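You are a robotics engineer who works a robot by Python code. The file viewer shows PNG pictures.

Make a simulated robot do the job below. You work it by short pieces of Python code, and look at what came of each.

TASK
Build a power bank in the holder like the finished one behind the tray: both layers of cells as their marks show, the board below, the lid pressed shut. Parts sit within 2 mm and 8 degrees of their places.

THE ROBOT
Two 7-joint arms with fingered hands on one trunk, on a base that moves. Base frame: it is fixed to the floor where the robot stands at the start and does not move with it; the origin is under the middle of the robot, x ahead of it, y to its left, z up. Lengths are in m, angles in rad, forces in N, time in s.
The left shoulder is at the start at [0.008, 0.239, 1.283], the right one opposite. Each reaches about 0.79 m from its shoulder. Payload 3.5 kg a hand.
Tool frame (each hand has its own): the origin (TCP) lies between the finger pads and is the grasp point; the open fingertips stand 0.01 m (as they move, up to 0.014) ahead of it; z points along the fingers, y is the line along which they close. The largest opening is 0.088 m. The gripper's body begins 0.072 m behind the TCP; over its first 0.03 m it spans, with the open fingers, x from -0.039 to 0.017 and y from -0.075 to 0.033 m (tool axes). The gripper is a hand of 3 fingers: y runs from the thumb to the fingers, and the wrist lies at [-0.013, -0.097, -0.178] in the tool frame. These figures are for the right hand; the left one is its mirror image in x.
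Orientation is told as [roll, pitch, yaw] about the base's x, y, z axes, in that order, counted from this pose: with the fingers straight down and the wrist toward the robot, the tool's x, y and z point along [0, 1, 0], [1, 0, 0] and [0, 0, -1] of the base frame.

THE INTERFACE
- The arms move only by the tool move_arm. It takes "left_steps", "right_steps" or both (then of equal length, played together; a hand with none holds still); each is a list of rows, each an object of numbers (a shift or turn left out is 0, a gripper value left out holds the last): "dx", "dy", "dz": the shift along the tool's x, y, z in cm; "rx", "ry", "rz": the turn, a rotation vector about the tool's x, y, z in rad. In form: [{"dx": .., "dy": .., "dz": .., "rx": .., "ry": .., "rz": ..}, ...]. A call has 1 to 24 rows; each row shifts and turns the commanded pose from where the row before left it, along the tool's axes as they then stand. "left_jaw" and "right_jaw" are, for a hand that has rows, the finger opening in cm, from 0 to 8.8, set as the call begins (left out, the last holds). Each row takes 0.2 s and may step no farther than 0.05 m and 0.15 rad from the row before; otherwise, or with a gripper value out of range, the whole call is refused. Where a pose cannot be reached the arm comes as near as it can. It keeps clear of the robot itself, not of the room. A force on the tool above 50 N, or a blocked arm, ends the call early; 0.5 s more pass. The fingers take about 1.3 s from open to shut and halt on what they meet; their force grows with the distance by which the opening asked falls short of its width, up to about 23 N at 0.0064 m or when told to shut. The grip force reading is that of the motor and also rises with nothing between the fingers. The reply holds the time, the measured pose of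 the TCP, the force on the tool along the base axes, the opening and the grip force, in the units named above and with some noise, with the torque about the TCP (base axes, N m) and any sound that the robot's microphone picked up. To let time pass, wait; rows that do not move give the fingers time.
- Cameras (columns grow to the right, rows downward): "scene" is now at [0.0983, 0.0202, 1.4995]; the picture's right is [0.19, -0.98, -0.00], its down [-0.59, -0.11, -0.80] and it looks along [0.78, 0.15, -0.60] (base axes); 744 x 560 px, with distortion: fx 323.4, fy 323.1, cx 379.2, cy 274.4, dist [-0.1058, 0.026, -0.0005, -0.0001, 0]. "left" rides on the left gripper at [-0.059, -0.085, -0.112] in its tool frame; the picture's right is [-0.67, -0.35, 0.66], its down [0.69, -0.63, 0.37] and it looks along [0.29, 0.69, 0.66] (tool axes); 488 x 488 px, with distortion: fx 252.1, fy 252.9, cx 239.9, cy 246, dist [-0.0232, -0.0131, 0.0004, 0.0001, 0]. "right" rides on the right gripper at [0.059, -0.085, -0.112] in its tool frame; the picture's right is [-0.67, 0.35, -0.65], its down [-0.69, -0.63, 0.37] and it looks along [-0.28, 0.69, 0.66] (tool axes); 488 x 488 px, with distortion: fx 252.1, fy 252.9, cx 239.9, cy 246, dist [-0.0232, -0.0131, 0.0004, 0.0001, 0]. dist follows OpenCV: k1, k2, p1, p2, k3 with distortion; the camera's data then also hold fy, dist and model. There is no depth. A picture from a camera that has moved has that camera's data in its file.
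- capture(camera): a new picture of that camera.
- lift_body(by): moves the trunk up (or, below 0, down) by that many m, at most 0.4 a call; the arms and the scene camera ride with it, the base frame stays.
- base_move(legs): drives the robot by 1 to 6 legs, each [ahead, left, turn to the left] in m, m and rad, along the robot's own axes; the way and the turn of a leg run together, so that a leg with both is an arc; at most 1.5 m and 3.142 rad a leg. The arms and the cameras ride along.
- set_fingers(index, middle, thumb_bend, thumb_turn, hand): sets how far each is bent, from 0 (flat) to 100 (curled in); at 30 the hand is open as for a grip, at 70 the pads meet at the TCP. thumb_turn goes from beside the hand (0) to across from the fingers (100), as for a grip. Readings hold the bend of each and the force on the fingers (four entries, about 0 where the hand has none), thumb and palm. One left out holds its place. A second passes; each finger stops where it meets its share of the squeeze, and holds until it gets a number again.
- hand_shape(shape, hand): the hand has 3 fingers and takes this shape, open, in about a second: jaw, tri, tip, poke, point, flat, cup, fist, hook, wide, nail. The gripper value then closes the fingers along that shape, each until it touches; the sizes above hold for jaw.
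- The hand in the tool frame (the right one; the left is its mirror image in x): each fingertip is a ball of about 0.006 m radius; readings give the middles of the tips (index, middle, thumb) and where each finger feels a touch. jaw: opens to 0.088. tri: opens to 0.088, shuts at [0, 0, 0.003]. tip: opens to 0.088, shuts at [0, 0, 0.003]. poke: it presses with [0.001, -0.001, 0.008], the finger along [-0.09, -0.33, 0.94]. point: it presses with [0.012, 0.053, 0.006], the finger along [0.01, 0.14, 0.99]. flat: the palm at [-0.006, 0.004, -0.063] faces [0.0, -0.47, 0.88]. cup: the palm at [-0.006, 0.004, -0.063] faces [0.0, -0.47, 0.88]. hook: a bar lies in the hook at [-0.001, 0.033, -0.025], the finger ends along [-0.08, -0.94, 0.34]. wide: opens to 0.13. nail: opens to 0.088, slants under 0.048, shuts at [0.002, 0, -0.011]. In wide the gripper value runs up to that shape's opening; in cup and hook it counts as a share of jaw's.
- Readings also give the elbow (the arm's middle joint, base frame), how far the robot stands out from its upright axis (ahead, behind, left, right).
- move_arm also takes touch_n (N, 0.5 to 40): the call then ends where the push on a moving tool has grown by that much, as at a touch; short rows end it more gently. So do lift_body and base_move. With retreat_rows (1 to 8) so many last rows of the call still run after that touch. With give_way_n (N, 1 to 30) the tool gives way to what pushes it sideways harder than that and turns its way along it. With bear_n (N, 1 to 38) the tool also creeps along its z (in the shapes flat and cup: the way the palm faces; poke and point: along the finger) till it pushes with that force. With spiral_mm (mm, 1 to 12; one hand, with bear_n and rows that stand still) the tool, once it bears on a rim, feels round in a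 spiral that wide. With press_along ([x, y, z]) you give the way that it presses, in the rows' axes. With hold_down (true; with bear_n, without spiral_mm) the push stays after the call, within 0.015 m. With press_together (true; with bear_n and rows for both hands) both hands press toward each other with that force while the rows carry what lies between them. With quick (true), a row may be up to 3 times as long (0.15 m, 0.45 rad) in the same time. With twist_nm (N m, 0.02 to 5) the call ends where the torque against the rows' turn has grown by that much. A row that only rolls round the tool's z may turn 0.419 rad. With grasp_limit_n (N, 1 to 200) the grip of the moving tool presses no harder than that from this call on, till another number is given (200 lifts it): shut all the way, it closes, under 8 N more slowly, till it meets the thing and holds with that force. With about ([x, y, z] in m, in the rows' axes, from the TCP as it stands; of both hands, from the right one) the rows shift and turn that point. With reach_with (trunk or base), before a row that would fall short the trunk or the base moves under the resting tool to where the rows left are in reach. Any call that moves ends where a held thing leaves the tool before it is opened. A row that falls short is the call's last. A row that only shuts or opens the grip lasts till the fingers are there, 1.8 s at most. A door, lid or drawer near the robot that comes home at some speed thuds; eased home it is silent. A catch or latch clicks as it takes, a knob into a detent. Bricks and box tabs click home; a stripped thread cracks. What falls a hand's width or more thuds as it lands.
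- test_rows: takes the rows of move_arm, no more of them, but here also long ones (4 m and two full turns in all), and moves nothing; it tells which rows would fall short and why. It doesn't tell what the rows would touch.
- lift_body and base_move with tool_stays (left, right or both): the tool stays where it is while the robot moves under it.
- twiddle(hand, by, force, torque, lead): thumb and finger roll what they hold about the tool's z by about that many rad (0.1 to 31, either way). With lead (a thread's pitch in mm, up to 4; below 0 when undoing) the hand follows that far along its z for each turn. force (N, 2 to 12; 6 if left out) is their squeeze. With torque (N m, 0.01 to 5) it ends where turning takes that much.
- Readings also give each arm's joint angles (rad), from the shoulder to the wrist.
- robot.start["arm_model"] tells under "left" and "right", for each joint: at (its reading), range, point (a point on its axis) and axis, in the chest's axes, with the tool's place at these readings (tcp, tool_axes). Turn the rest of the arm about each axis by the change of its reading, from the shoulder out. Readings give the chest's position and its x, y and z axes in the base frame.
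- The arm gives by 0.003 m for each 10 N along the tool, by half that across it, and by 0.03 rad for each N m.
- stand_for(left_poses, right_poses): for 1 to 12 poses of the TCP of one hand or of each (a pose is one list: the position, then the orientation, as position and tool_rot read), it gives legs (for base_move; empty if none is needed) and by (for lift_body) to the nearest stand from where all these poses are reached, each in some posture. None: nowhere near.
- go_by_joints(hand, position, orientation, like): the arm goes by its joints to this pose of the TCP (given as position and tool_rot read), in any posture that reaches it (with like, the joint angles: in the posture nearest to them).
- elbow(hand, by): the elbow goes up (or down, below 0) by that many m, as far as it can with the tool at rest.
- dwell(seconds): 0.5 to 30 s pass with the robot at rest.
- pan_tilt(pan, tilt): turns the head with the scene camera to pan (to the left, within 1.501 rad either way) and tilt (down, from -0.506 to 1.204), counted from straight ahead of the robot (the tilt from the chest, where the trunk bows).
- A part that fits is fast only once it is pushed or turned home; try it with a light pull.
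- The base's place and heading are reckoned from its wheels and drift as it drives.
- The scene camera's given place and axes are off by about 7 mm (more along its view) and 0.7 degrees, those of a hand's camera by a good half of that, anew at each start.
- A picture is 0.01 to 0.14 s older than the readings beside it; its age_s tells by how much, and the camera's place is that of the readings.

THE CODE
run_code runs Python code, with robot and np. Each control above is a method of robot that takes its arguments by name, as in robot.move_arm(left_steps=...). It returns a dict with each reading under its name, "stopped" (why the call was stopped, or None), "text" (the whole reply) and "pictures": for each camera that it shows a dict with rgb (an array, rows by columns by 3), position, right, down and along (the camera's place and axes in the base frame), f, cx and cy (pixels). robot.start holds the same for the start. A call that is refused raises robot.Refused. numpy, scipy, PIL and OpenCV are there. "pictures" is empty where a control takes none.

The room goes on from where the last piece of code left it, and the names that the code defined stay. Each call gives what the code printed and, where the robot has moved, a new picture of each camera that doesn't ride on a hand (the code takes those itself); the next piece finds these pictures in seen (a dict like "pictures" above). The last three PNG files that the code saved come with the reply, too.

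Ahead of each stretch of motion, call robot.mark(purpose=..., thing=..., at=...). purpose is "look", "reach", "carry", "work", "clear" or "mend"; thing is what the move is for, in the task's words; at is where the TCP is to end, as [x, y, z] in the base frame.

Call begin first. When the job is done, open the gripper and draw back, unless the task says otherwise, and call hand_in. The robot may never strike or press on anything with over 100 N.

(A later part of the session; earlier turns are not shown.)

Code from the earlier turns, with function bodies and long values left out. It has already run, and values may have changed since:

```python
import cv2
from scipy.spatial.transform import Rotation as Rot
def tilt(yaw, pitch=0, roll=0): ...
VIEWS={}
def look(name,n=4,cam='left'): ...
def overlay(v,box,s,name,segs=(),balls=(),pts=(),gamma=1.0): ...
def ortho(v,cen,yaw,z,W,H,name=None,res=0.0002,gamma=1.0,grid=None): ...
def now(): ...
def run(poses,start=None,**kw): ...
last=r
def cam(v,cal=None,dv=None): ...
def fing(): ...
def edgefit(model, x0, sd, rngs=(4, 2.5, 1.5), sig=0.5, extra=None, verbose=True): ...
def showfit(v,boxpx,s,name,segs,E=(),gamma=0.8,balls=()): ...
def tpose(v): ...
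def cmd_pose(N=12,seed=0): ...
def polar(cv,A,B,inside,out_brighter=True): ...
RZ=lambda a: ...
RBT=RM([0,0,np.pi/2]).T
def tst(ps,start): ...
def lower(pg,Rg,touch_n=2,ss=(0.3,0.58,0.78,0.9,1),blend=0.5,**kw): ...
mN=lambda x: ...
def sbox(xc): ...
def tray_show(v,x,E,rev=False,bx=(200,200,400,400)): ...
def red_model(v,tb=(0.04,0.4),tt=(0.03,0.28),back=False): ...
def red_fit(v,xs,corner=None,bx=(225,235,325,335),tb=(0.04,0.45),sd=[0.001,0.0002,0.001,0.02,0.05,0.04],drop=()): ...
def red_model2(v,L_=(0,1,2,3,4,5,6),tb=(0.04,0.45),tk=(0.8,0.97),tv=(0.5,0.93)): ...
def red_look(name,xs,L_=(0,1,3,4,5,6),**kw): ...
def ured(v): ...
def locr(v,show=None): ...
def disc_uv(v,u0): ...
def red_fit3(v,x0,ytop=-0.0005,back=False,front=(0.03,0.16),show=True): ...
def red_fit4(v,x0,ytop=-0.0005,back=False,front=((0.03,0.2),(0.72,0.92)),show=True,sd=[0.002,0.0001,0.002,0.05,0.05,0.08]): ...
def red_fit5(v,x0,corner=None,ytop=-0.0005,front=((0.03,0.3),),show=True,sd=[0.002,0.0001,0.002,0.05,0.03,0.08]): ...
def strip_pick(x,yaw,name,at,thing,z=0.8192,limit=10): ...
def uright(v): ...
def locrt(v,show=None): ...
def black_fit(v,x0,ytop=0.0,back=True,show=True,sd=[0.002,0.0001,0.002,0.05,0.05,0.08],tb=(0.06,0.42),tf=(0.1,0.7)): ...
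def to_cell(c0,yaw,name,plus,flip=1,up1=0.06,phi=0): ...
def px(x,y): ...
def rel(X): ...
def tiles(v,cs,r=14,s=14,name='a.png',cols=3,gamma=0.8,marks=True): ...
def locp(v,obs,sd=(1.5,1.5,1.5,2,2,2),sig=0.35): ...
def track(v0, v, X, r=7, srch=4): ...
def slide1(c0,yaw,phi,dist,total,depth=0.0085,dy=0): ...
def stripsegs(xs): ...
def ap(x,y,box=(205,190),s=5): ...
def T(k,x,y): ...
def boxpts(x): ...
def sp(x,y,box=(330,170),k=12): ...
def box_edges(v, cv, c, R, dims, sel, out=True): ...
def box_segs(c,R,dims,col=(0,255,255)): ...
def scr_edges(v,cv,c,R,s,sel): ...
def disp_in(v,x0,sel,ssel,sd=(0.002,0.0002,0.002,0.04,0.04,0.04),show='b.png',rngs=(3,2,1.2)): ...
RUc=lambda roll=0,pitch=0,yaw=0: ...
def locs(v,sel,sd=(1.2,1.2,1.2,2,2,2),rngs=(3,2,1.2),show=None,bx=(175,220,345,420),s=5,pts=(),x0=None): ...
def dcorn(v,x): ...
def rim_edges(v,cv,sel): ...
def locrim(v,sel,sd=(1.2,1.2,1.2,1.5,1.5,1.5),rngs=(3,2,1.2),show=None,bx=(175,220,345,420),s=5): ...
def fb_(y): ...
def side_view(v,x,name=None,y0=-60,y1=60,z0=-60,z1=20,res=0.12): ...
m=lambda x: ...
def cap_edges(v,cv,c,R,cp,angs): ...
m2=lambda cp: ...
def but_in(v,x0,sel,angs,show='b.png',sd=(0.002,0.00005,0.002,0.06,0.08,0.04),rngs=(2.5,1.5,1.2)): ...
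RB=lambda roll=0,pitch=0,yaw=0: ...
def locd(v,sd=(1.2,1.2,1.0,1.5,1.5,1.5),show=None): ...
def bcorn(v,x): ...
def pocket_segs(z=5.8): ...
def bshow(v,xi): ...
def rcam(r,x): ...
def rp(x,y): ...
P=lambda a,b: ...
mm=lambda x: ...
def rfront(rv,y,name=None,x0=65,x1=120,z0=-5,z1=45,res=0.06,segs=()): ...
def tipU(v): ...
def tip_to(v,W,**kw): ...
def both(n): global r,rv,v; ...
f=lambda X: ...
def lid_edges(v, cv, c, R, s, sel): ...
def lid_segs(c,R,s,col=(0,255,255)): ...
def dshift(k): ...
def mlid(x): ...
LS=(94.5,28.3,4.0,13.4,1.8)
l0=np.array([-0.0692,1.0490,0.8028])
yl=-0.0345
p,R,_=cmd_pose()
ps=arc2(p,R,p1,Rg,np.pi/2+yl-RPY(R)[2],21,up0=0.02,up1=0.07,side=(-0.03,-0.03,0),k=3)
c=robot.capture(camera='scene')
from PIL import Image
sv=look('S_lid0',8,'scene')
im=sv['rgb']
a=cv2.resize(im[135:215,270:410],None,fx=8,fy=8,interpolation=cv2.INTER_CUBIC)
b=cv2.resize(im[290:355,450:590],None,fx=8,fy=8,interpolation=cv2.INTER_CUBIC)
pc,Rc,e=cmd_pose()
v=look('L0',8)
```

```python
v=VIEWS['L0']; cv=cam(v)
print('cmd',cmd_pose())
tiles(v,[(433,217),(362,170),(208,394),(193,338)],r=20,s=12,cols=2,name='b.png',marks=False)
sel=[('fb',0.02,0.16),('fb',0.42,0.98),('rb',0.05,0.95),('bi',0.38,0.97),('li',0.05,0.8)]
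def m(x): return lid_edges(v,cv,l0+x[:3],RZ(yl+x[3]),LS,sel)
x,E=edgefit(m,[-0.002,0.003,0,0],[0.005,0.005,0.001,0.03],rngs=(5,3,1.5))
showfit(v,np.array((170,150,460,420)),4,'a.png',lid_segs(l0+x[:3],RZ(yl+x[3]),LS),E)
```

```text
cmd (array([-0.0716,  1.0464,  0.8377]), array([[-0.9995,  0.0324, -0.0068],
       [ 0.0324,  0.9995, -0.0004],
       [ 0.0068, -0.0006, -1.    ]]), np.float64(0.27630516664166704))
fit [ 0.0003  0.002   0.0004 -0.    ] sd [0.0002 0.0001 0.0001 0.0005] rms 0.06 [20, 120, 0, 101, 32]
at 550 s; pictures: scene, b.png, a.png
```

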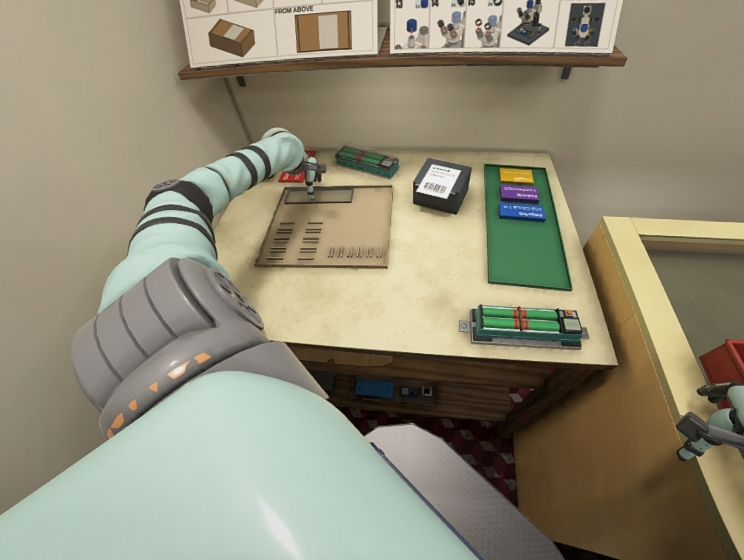

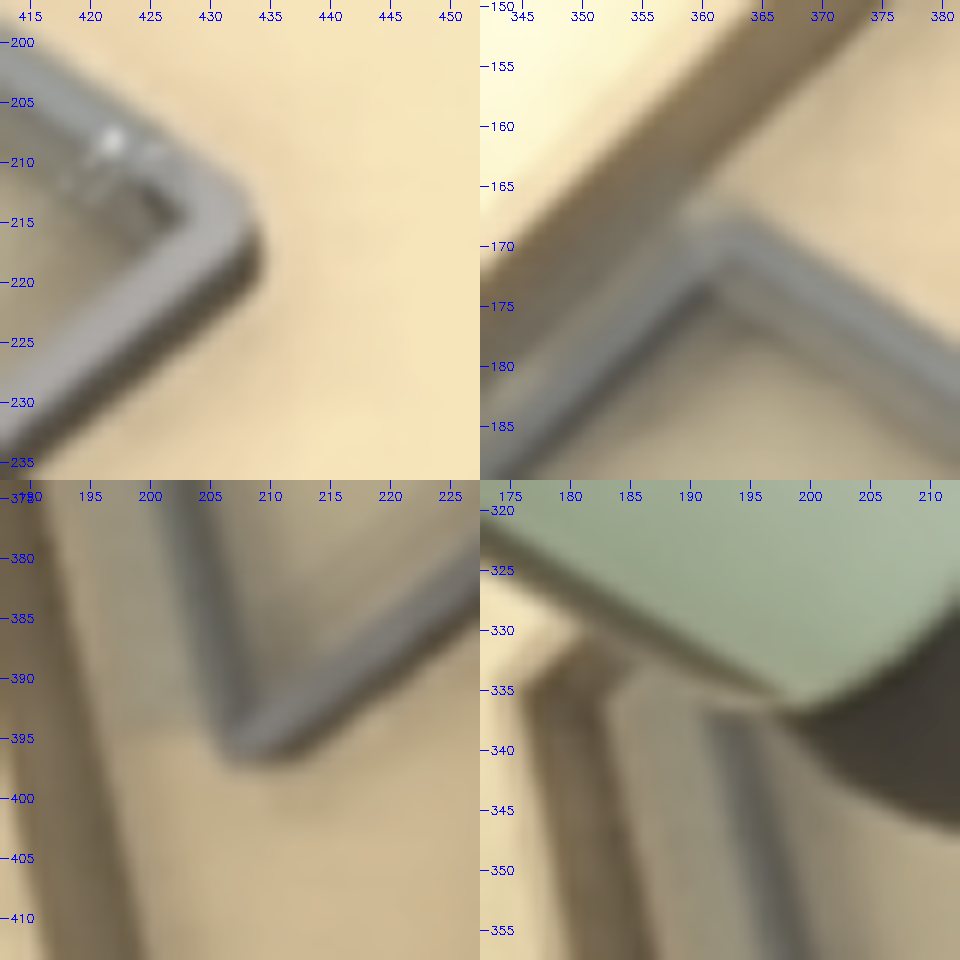

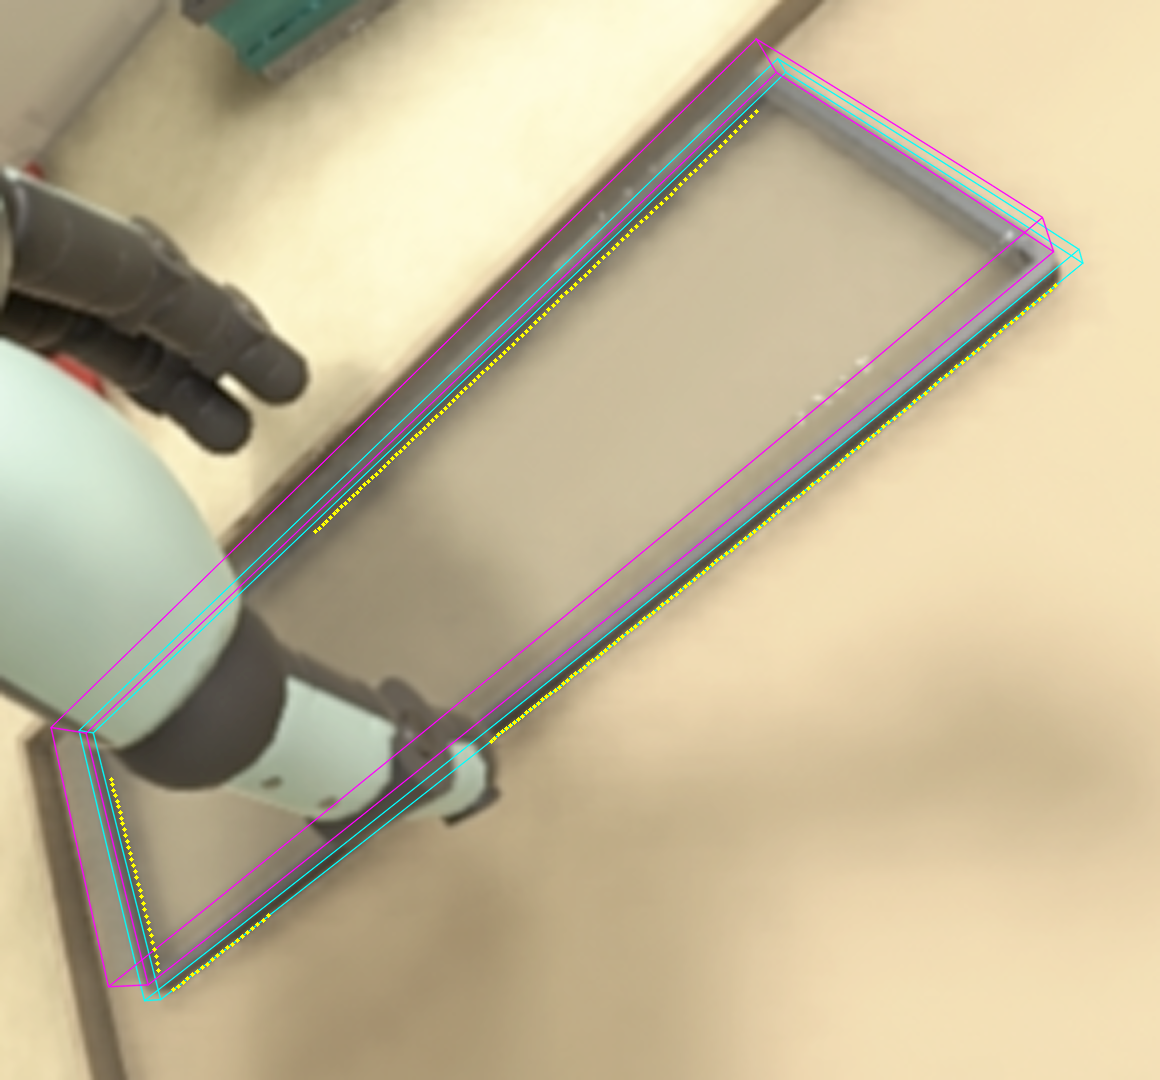

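```python
def lid_e(v,cv,c,R,s,sel):
    # names: side(f,b,l,r)+(o|i)+(t|b); silhouettes of the dark skirt
    L,W,hs,Hh,t=s; P=lambda a,b,z:c+R@np.array([a,b,z])*1e-3; out=[]
    for e in sel:
        n=e[0]; l_,w_=(L,W) if n[1]=='o' else (L-t,W-t); z=hs if n[2]=='t' else 0
        lm,wm=L-t/2,W-t/2
        A,B,m={'f':(P(-l_,-w_,z),P(l_,-w_,z),P(0,-wm,hs/2)),'b':(P(-l_,w_,z),P(l_,w_,z),P(0,wm,hs/2)),
               'l':(P(-l_,-w_,z),P(-l_,w_,z),P(-lm,0,hs/2)),'r':(P(l_,-w_,z),P(l_,w_,z),P(lm,0,hs/2))}[n[0]]
        out.append((v,cv,A,B,e[1],e[2],polar(cv,A,B,m,True)*(e[3] if len(e)>3 else 1)))
    return out
sel=[('fob',0.02,0.16),('fob',0.42,0.96),('rot',0.1,0.9),('rib',0.1,0.9),('bib',0.38,0.96),('lib',0.05,0.8),('lot',0.05,0.8)]
def m(x): return lid_e(v,cv,l0+x[:3],RZ(yl+x[3]),np.array(LS)+[x[4],x[5],x[6],0,x[7]],sel)
x,E=edgefit(m,[-0.002,0.002,0,0,0,0,0,0],[0.005,0.005,0.002,0.03,1,0.3,0.5,0.3],rngs=(5,3,1.5))
showfit(v,np.array((170,150,460,420)),4,'a.png',lid_segs(l0+x[:3],RZ(yl+x[3]),np.array(LS)+[x[4],x[5],x[6],0,x[7]]),E)
print(cv['position'])
```

```text
fit [-0.0004  0.0017  0.004  -0.0002 -0.5661  1.1871 -4.5053  3.7251] sd [0.0006 0.0011 0.0017 0.0005 1.1351 0.3582 0.1999 0.1165] rms 0.14 [20, 114, 49, 39, 96, 30, 37]
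[-0.0187  0.9589  0.9503]
at 550 s; pictures: a.png
```

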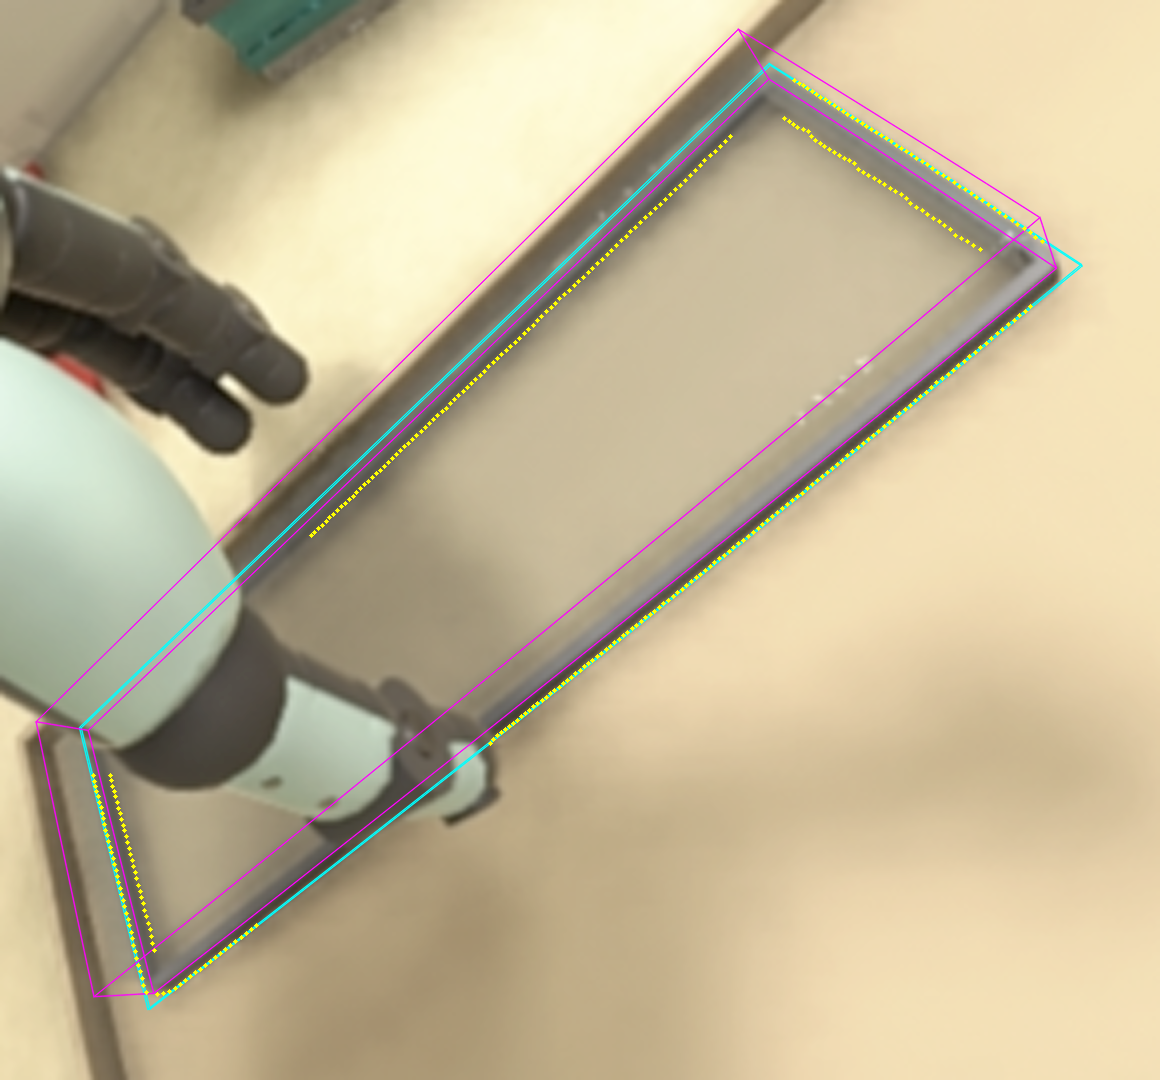

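```python
sel=[('fob',0.02,0.16),('fob',0.42,0.94),('rot',0.1,0.9),('bib',0.38,0.94),('lib',0.05,0.8),('lot',0.05,0.8)]
def m(x): return lid_e(v,cv,l0+x[:3],RZ(yl+x[3]),np.array(LS)+[x[4],x[5],x[6],0,x[7]],sel)
x,E=edgefit(m,[-0.002,0.002,0,0,0,0,0,0],[0.005,0.005,0.002,0.03,0.3,0.2,0.2,0.1],rngs=(5,3,1.5),sig=1.0)
sL=np.array(LS)+[x[4],x[5],x[6],0,x[7]]
showfit(v,np.array((170,150,460,420)),4,'a.png',lid_segs(l0+x[:3],RZ(yl+x[3]),sL),E)
l1=l0+x[:3]; yl1=yl+x[3]; print(l1,yl1,sL)
ortho(v,l1[:2],yl1,l1[2],0.23,0.09,'b.png',res=0.00016,grid=0.01)
```

```text
fit [-0.0006  0.0026 -0.0007 -0.0001 -0.0852  0.1565 -0.4542 -0.0643] sd [0.0002 0.0003 0.0005 0.0011 0.2956 0.1111 0.2819 0.1266] rms 0.09 [19, 108, 46, 94, 32, 35]
[-0.0698  1.0516  0.8021] -0.03457597317419655 [94.4148 28.4565  3.5458 13.4     1.7357]
at 550 s; pictures: a.png, b.png
```

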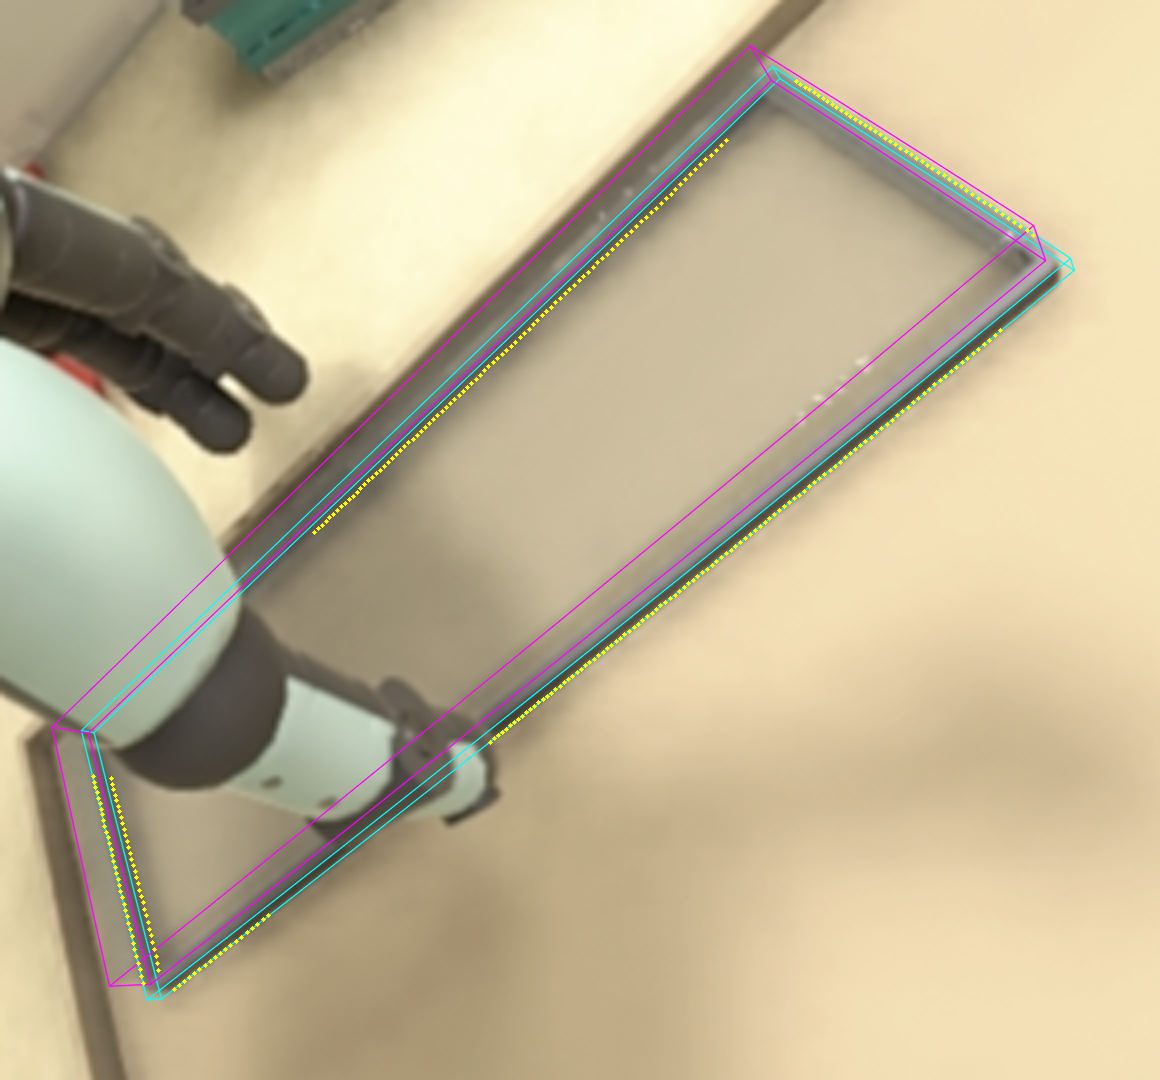

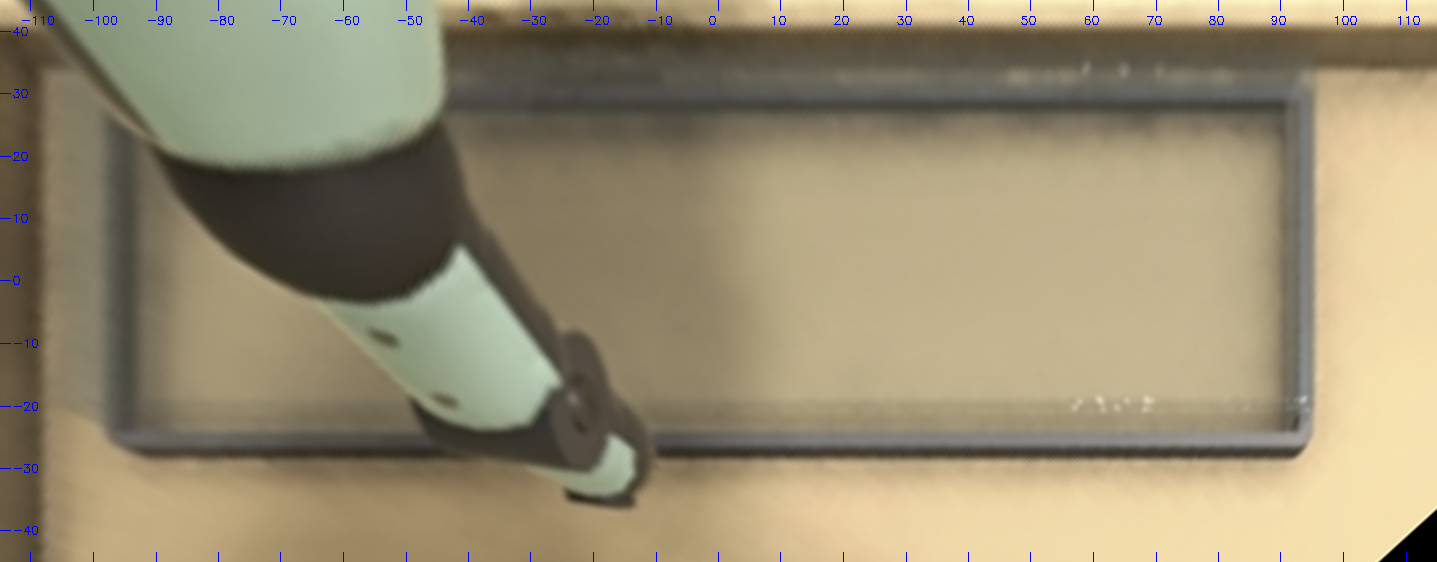

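```python
print(tpose(v)[0],now()[0],cmd_pose()[0])
Rg=tilt(np.pi/2+yl1); pg=np.array([l1[0],l1[1]+0.0003,l1[2]+0.0175])
robot.mark(purpose='reach',thing='lid',at=pg.tolist())
lower(pg,Rg,touch_n=1.5,ss=(0.3,0.6,0.8,0.92,1),blend=0.5)
print(last.get('left_touch'),cmd_pose()[0])
v=look('L1',8); cv=cam(v)
Image.fromarray(cv2.resize(v['rgb'][120:440,150:470],None,fx=3.6,fy=3.6,interpolation=cv2.INTER_CUBIC)).save('b.png')
overlay(v,(150,120,470,440),3.6,'a.png',segs=lid_segs(l1,RZ(yl1),sL),gamma=0.8)
```

```text
[-0.0745  1.0504  0.8362] [-0.0745  1.0504  0.8362] [-0.0716  1.0464  0.8377]
t 551.8 stop: None p [-0.0701  1.0514  0.8192] rpy [-0.0013  0.0041  1.5409] F [0.3, 0.1, 1.3] M [0.01, 0.01, -0.03] w 0.0637 g 0.0 elb [-0.1468, 0.6817, 1.0811]
   > left_touch: [[-0.005, 0.0356, 0.0092], [0.0089, 0.0362, 0.0092], -]
tips [[-0.0051, 0.0364, 0.0041], [0.0089, 0.0375, 0.0032], [-0.0002, -0.0374, 0.0032]] ff [0.5, 0.5, 0.1, 0.0, 0.1, 0.0] q [0.318, 1.241, -0.302, 0.942, 1.3, -0.82, 0.663]
[[-0.005, 0.0356, 0.0092], [0.0089, 0.0362, 0.0092], None] [-0.0684  1.0501  0.8203]
at 552 s; pictures: scene, b.png, a.png
```

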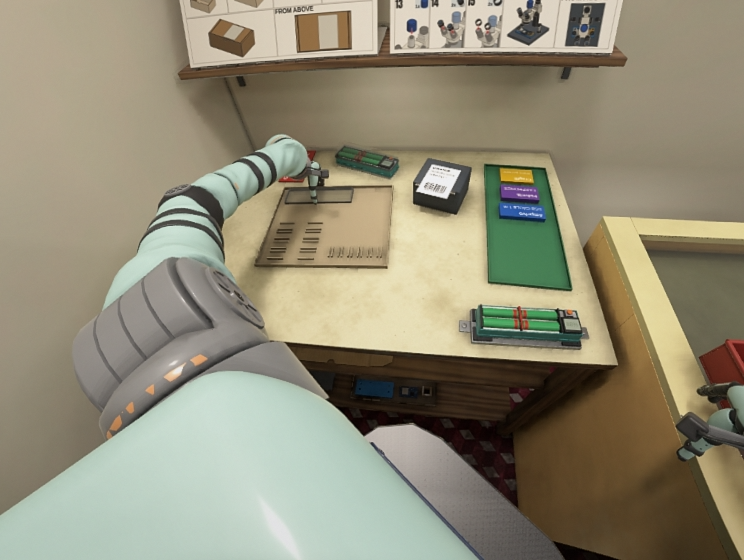

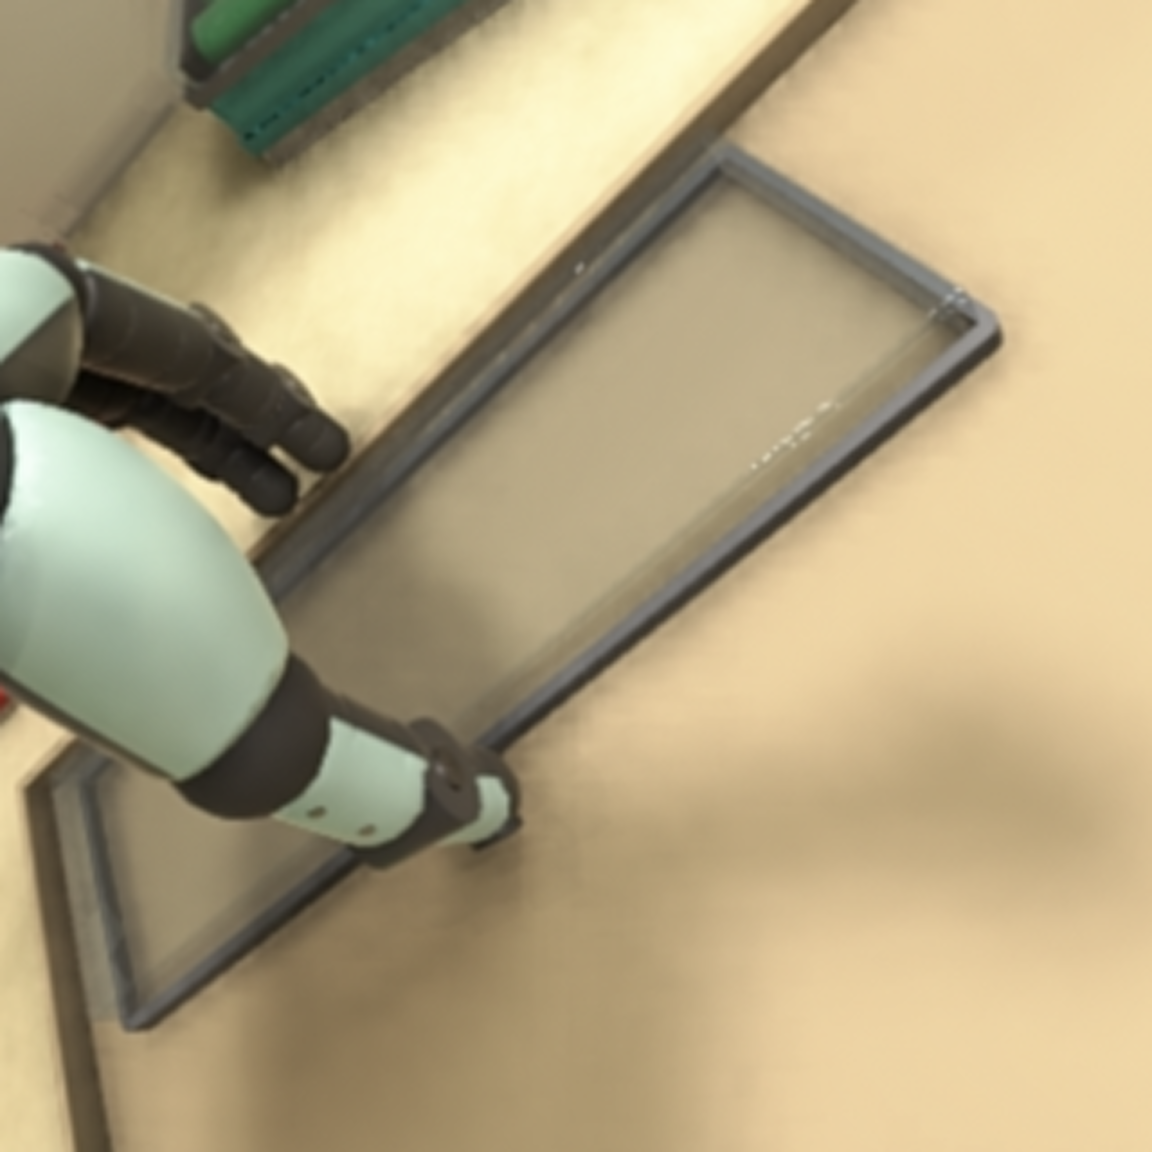

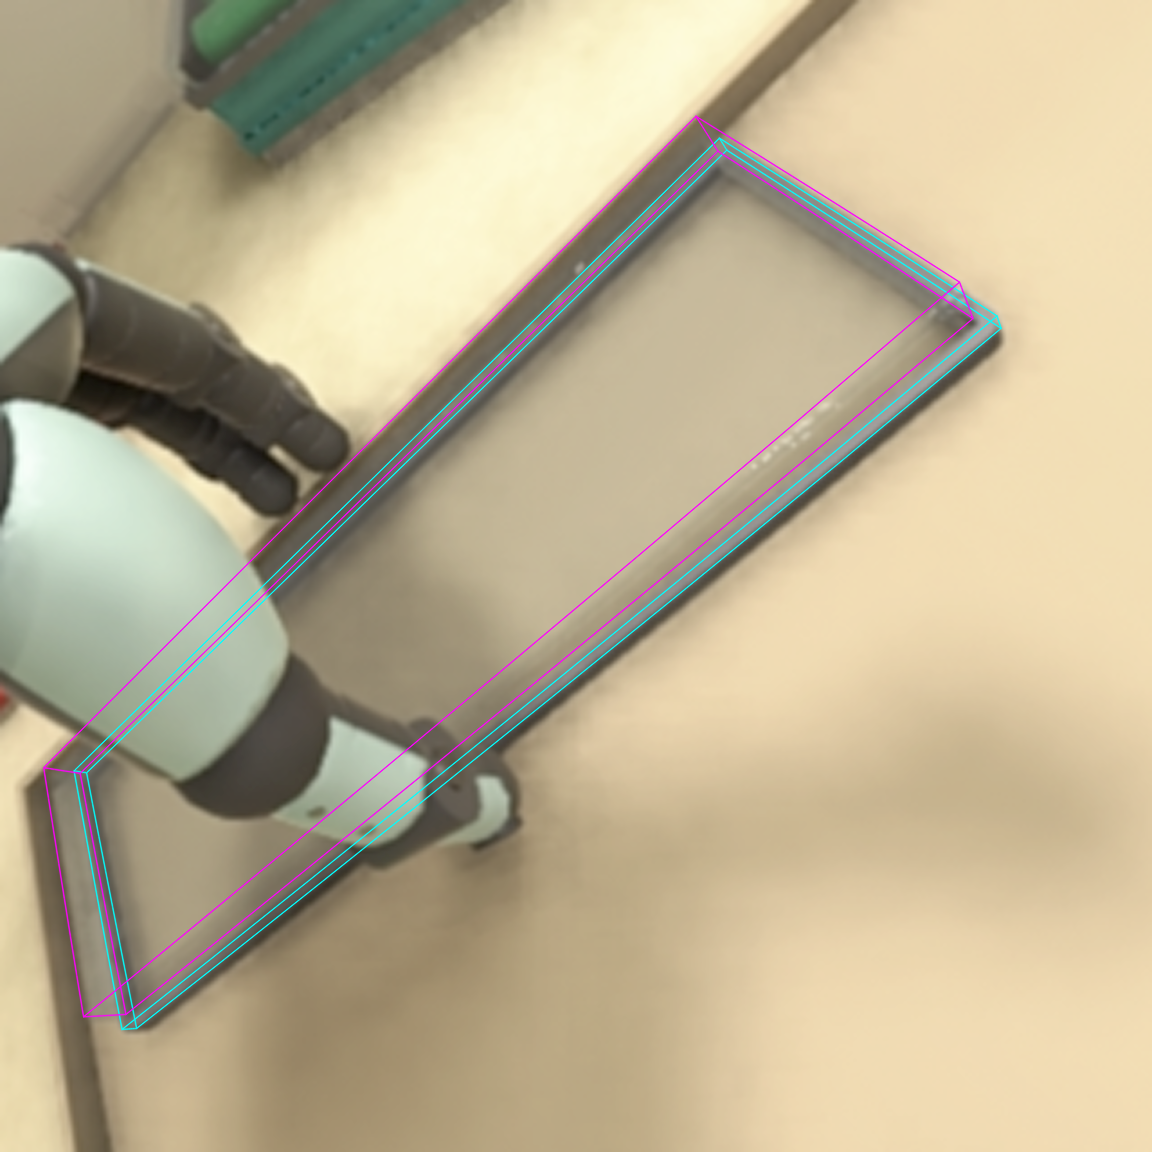

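```python
LS2=np.array([94.5,28.4,3.6,13.4,1.75])
def lidfit(v,c0,R0,sel,sd=(4,4,1.5,8,8,20),s=None,rngs=(5,3,1.5),show='a.png',bx=(150,120,470,440),sig=0.8):
    s=LS2 if s is None else s; cv=cam(v)
    Rf=lambda x:R0@Rot.from_rotvec(x[3:6]).as_matrix()
    m=lambda x:lid_e(v,cv,c0+x[:3],Rf(x),s,sel)
    x,E=edgefit(m,np.zeros(6),np.array(sd)*1e-3,rngs=rngs,sig=sig)
    c_,R_=c0+x[:3],Rf(x); p,R=tpose(v)
    xt=np.r_[R.T@(c_-p),Rot.from_matrix(R.T@R_@RBT.T).as_rotvec()]
    print('lid',c_,Rot.from_matrix(R_).as_rotvec(),'in tool',(xt[:3]*1000).round(2),xt[3:].round(4))
    if show: showfit(v,np.array(bx),3.6,show,lid_segs(c_,R_,s)[:12],E)
    return c_,R_,xt
selL=[('fob',0.03,0.2),('fob',0.46,0.94),('rot',0.1,0.9),('bib',0.4,0.94),('lib',0.05,0.85),('lot',0.05,0.85)]
c2,R2,xt=lidfit(v,l1+[0,-0.0015,0],RZ(yl1),selL,sd=(4,4,1.5,2,2,20))
print(RBT)
```

```text
fit [ 0.0002 -0.0006  0.0001  0.0013 -0.0029 -0.0008] sd [0.0001 0.0001 0.0001 0.0021 0.0024 0.0014] rms 0.19 [25, 107, 49, 97, 37, 40]
lid [-0.0697  1.0496  0.8022] [ 0.0012 -0.003  -0.0353] in tool [-0.44 -1.75 17.  ] [-0.0054 -0.0016  0.0055]
[[-1.  0.  0.]
 [ 0.  1.  0.]
 [ 0.  0. -1.]]
at 552 s; pictures: a.png
```

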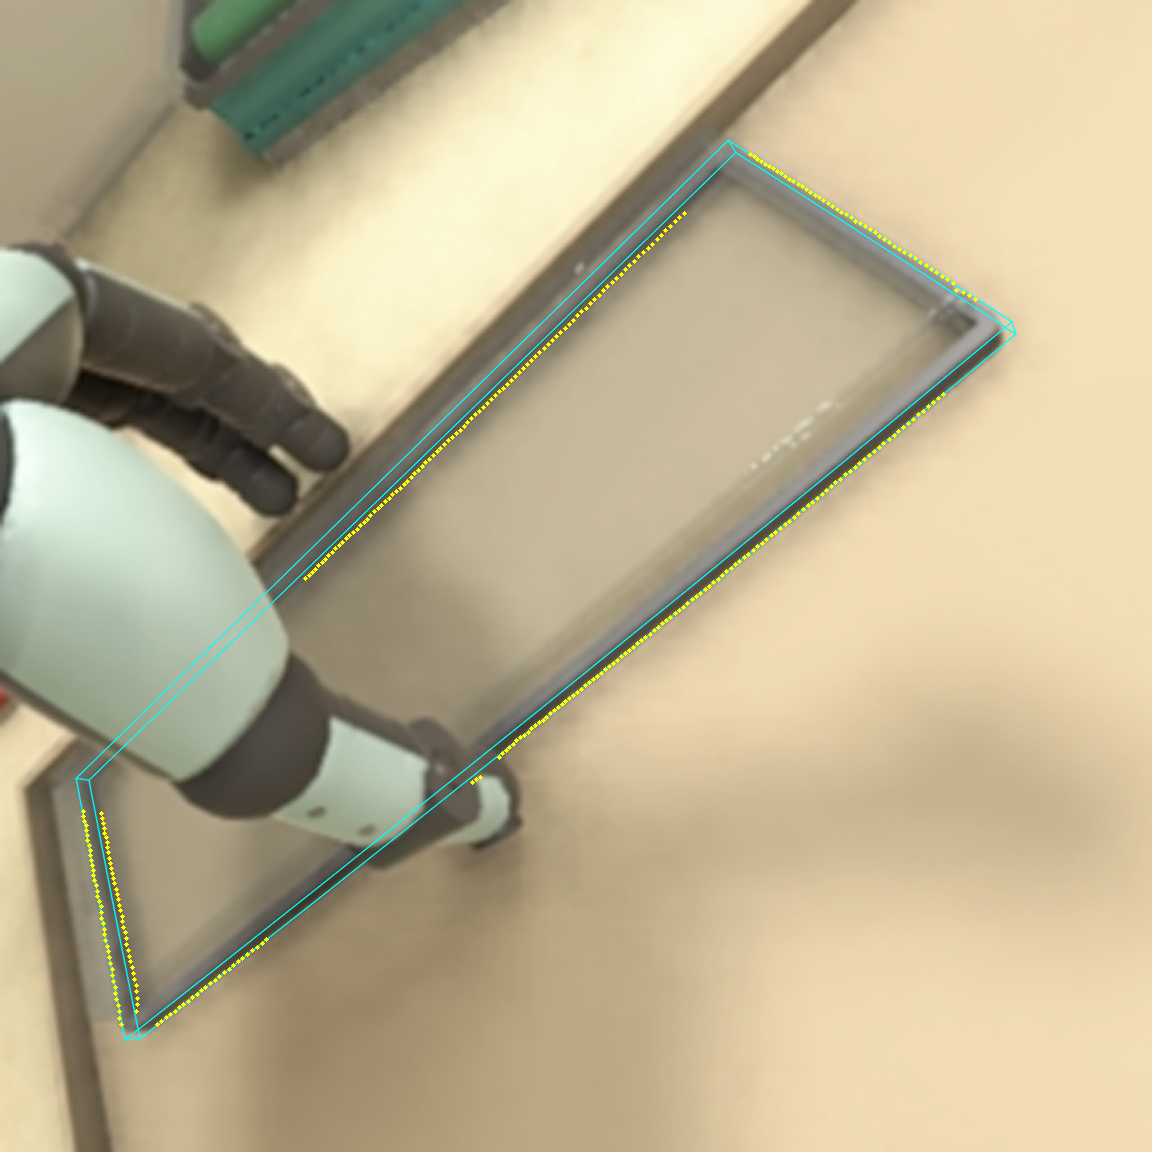

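```python
p,R=now(); pc,Rc,_=cmd_pose(); print((pc-p)*1000)
ex,ey=RZ(yl1)[:,0],RZ(yl1)[:,1]; ez=np.array([0,0,1.])
Rg=tilt(np.pi/2+yl1)
path=[(0,-1.5,0.6),(0,-5,0.6),(0,-9,0.4),(0,-12,0),(0,-12.5,-1.8),(0,-12,-3.6),(0,-11.5,-4.6)]
robot.mark(purpose='reach',thing='lid',at=(p+(ey*-11.5+ez*-4.6)*1e-3).tolist())
run([(p+(ex*a+ey*b+ez*c_)*1e-3,R) for a,b,c_ in path],(p,R),left_jaw=5.7,touch_n=3); fing()
v=look('L2',8)
c3,R3,xt=lidfit(v,c2+ey*-0.0078,RZ(yl1),selL,sd=(4,4,1.5,2,2,30))
print((cmd_pose()[0]-now()[0])*1000)
```

```text
[ 1.6752 -1.2641  1.0476]
t 553.5 stop: stopped in row 6 (left hand): the force on the tool changed by as much as was asked; the commanded pose now lies on the row's line, as far along as the tool got p [-0.069   1.0404  0.8195] rpy [ 0.0006 -0.0025  1.5382] F [0.2, 0.9, 2.7] M [0.11, 0.03, 0.01] w 0.0589 g 0.0 elb [-0.158, 0.6743, 1.0845]
   > left_touch: [-, [0.0102, 0.0344, 0.0102], -]
   > stopped in row 6 (left hand): the force on the tool changed by as much as was asked; the commanded pose now lies on the row's line, as far along as the tool got
tips [[-0.0049, 0.0354, 0.0039], [0.0089, 0.0352, 0.0032], [0.0002, -0.035, 0.0025]] ff [0.2, 3.5, 0.0, 0.0, 0.0, 0.1] q [0.244, 1.272, -0.291, 1.04, 1.267, -0.808, 0.75]
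fit [ 0.0017 -0.0012  0.0002  0.0014 -0.0019  0.0122] sd [0.0001 0.0001 0.0001 0.002  0.0022 0.0014] rms 0.17 [25, 109, 48, 96, 36, 39]
lid [-0.0682  1.0406  0.8024] [ 0.0014 -0.0019 -0.0224] in tool [-0.83  0.17 17.11] [ 0.0011 -0.0025 -0.0102]
[ 0.5373 -2.8399  0.5069]
at 553 s; pictures: scene, a.png
```

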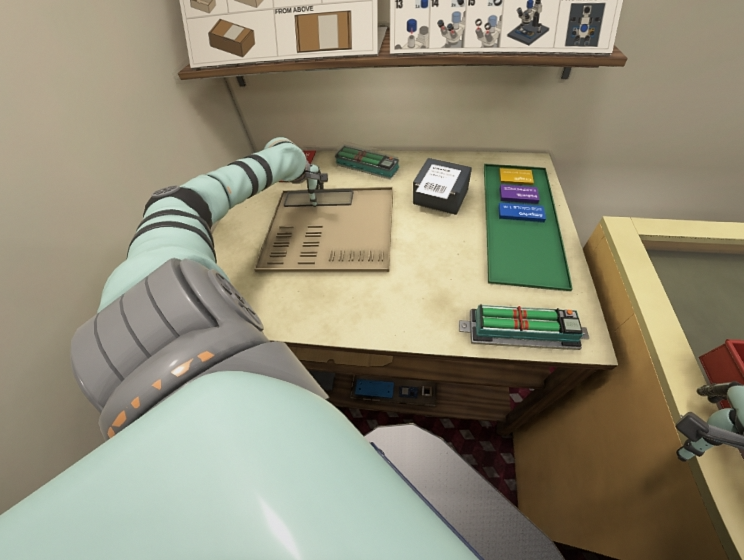

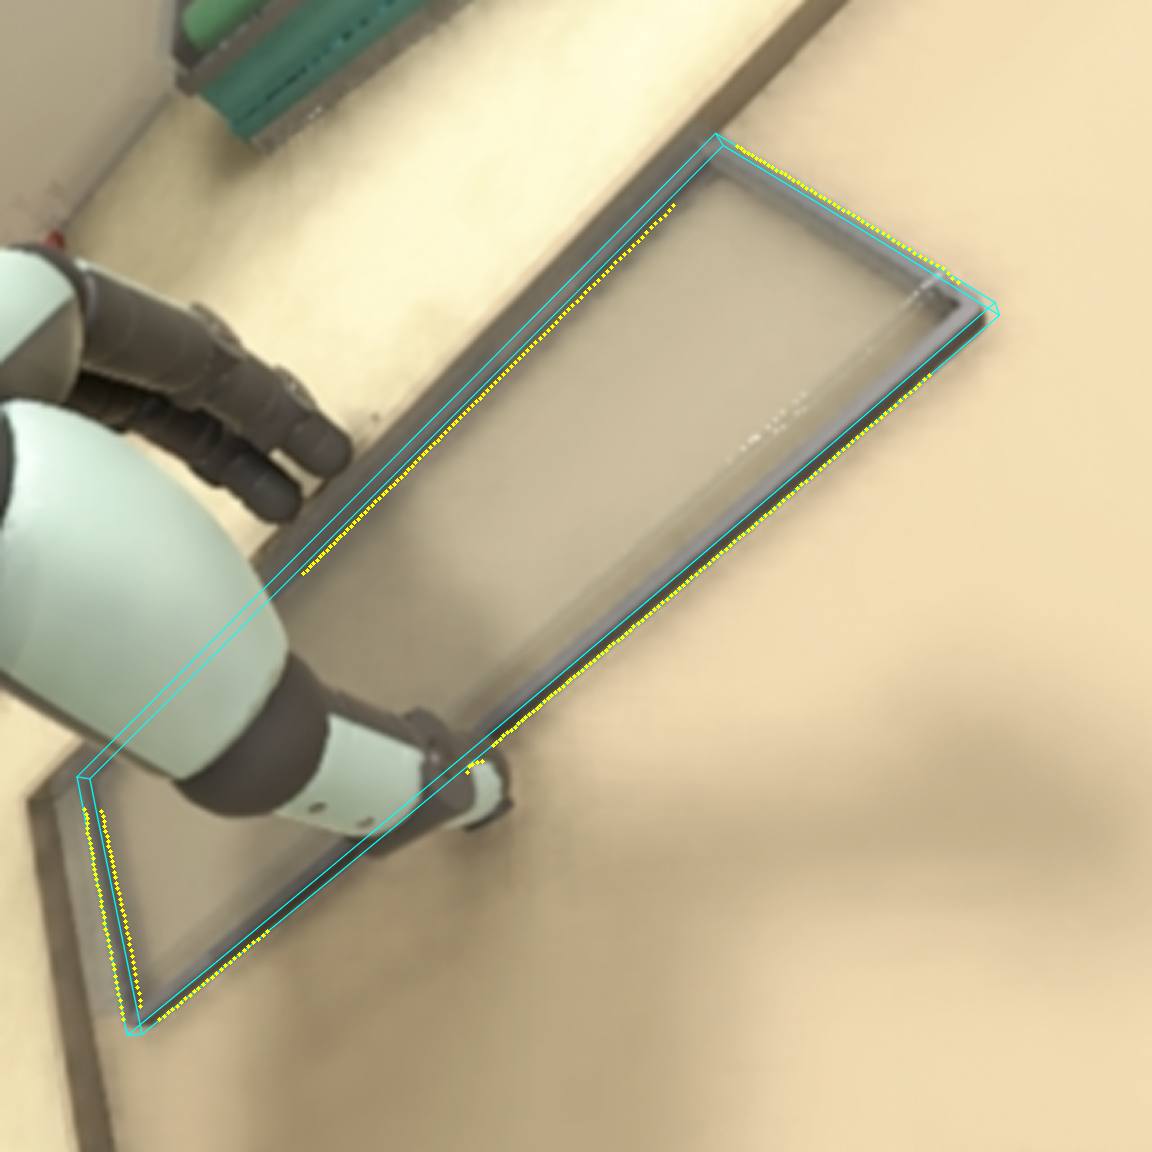

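```python
robot.mark(purpose='mend',thing='lid',at=(now()[0]+[0,0,0.002]).tolist())
p,R=now()
run([(p+np.array([0,0.0004,0.0012]),R),(p+np.array([0,0.0008,0.0022]),R)],(p,R)); fing()
v=look('L3',8)
c3,R3,xt=lidfit(v,c3,R3,selL,sd=(4,4,1.5,2,2,30))
print((cmd_pose()[0]-now()[0])*1000)
Image.fromarray((255*(cv2.resize(v['rgb'][210:310,180:280],None,fx=10,fy=10,interpolation=cv2.INTER_CUBIC)/255.)**0.6).astype(np.uint8)).save('b.png')
```

```text
t 554.4 stop: None p [-0.0701  1.039   0.8214] rpy [-0.0019  0.001   1.5404] F [-0.8, 0.1, -0.3] M [-0.02, -0.02, -0.01] w 0.0567 g 0.0 elb [-0.1624, 0.677, 1.0871]
tips [[-0.0049, 0.0354, 0.0039], [0.0096, 0.0311, 0.003], [0.0002, -0.035, 0.0025]] ff [0.1, 0.0, 0.0, 0.0, 0.0, 0.0] q [0.241, 1.276, -0.29, 1.044, 1.274, -0.815, 0.752]
fit [-0.0009 -0.0049  0.0007  0.0005 -0.0021  0.0072] sd [0.0001 0.0001 0.0001 0.0018 0.0021 0.0013] rms 0.14 [26, 108, 49, 97, 37, 40]
lid [-0.0691  1.0357  0.8031] [ 0.0019 -0.004  -0.0152] in tool [-1.09 -3.24 18.32] [-0.003  -0.002  -0.0151]
[ 1.9144 -0.6381  0.854 ]
at 554 s; pictures: scene, a.png, b.png
```

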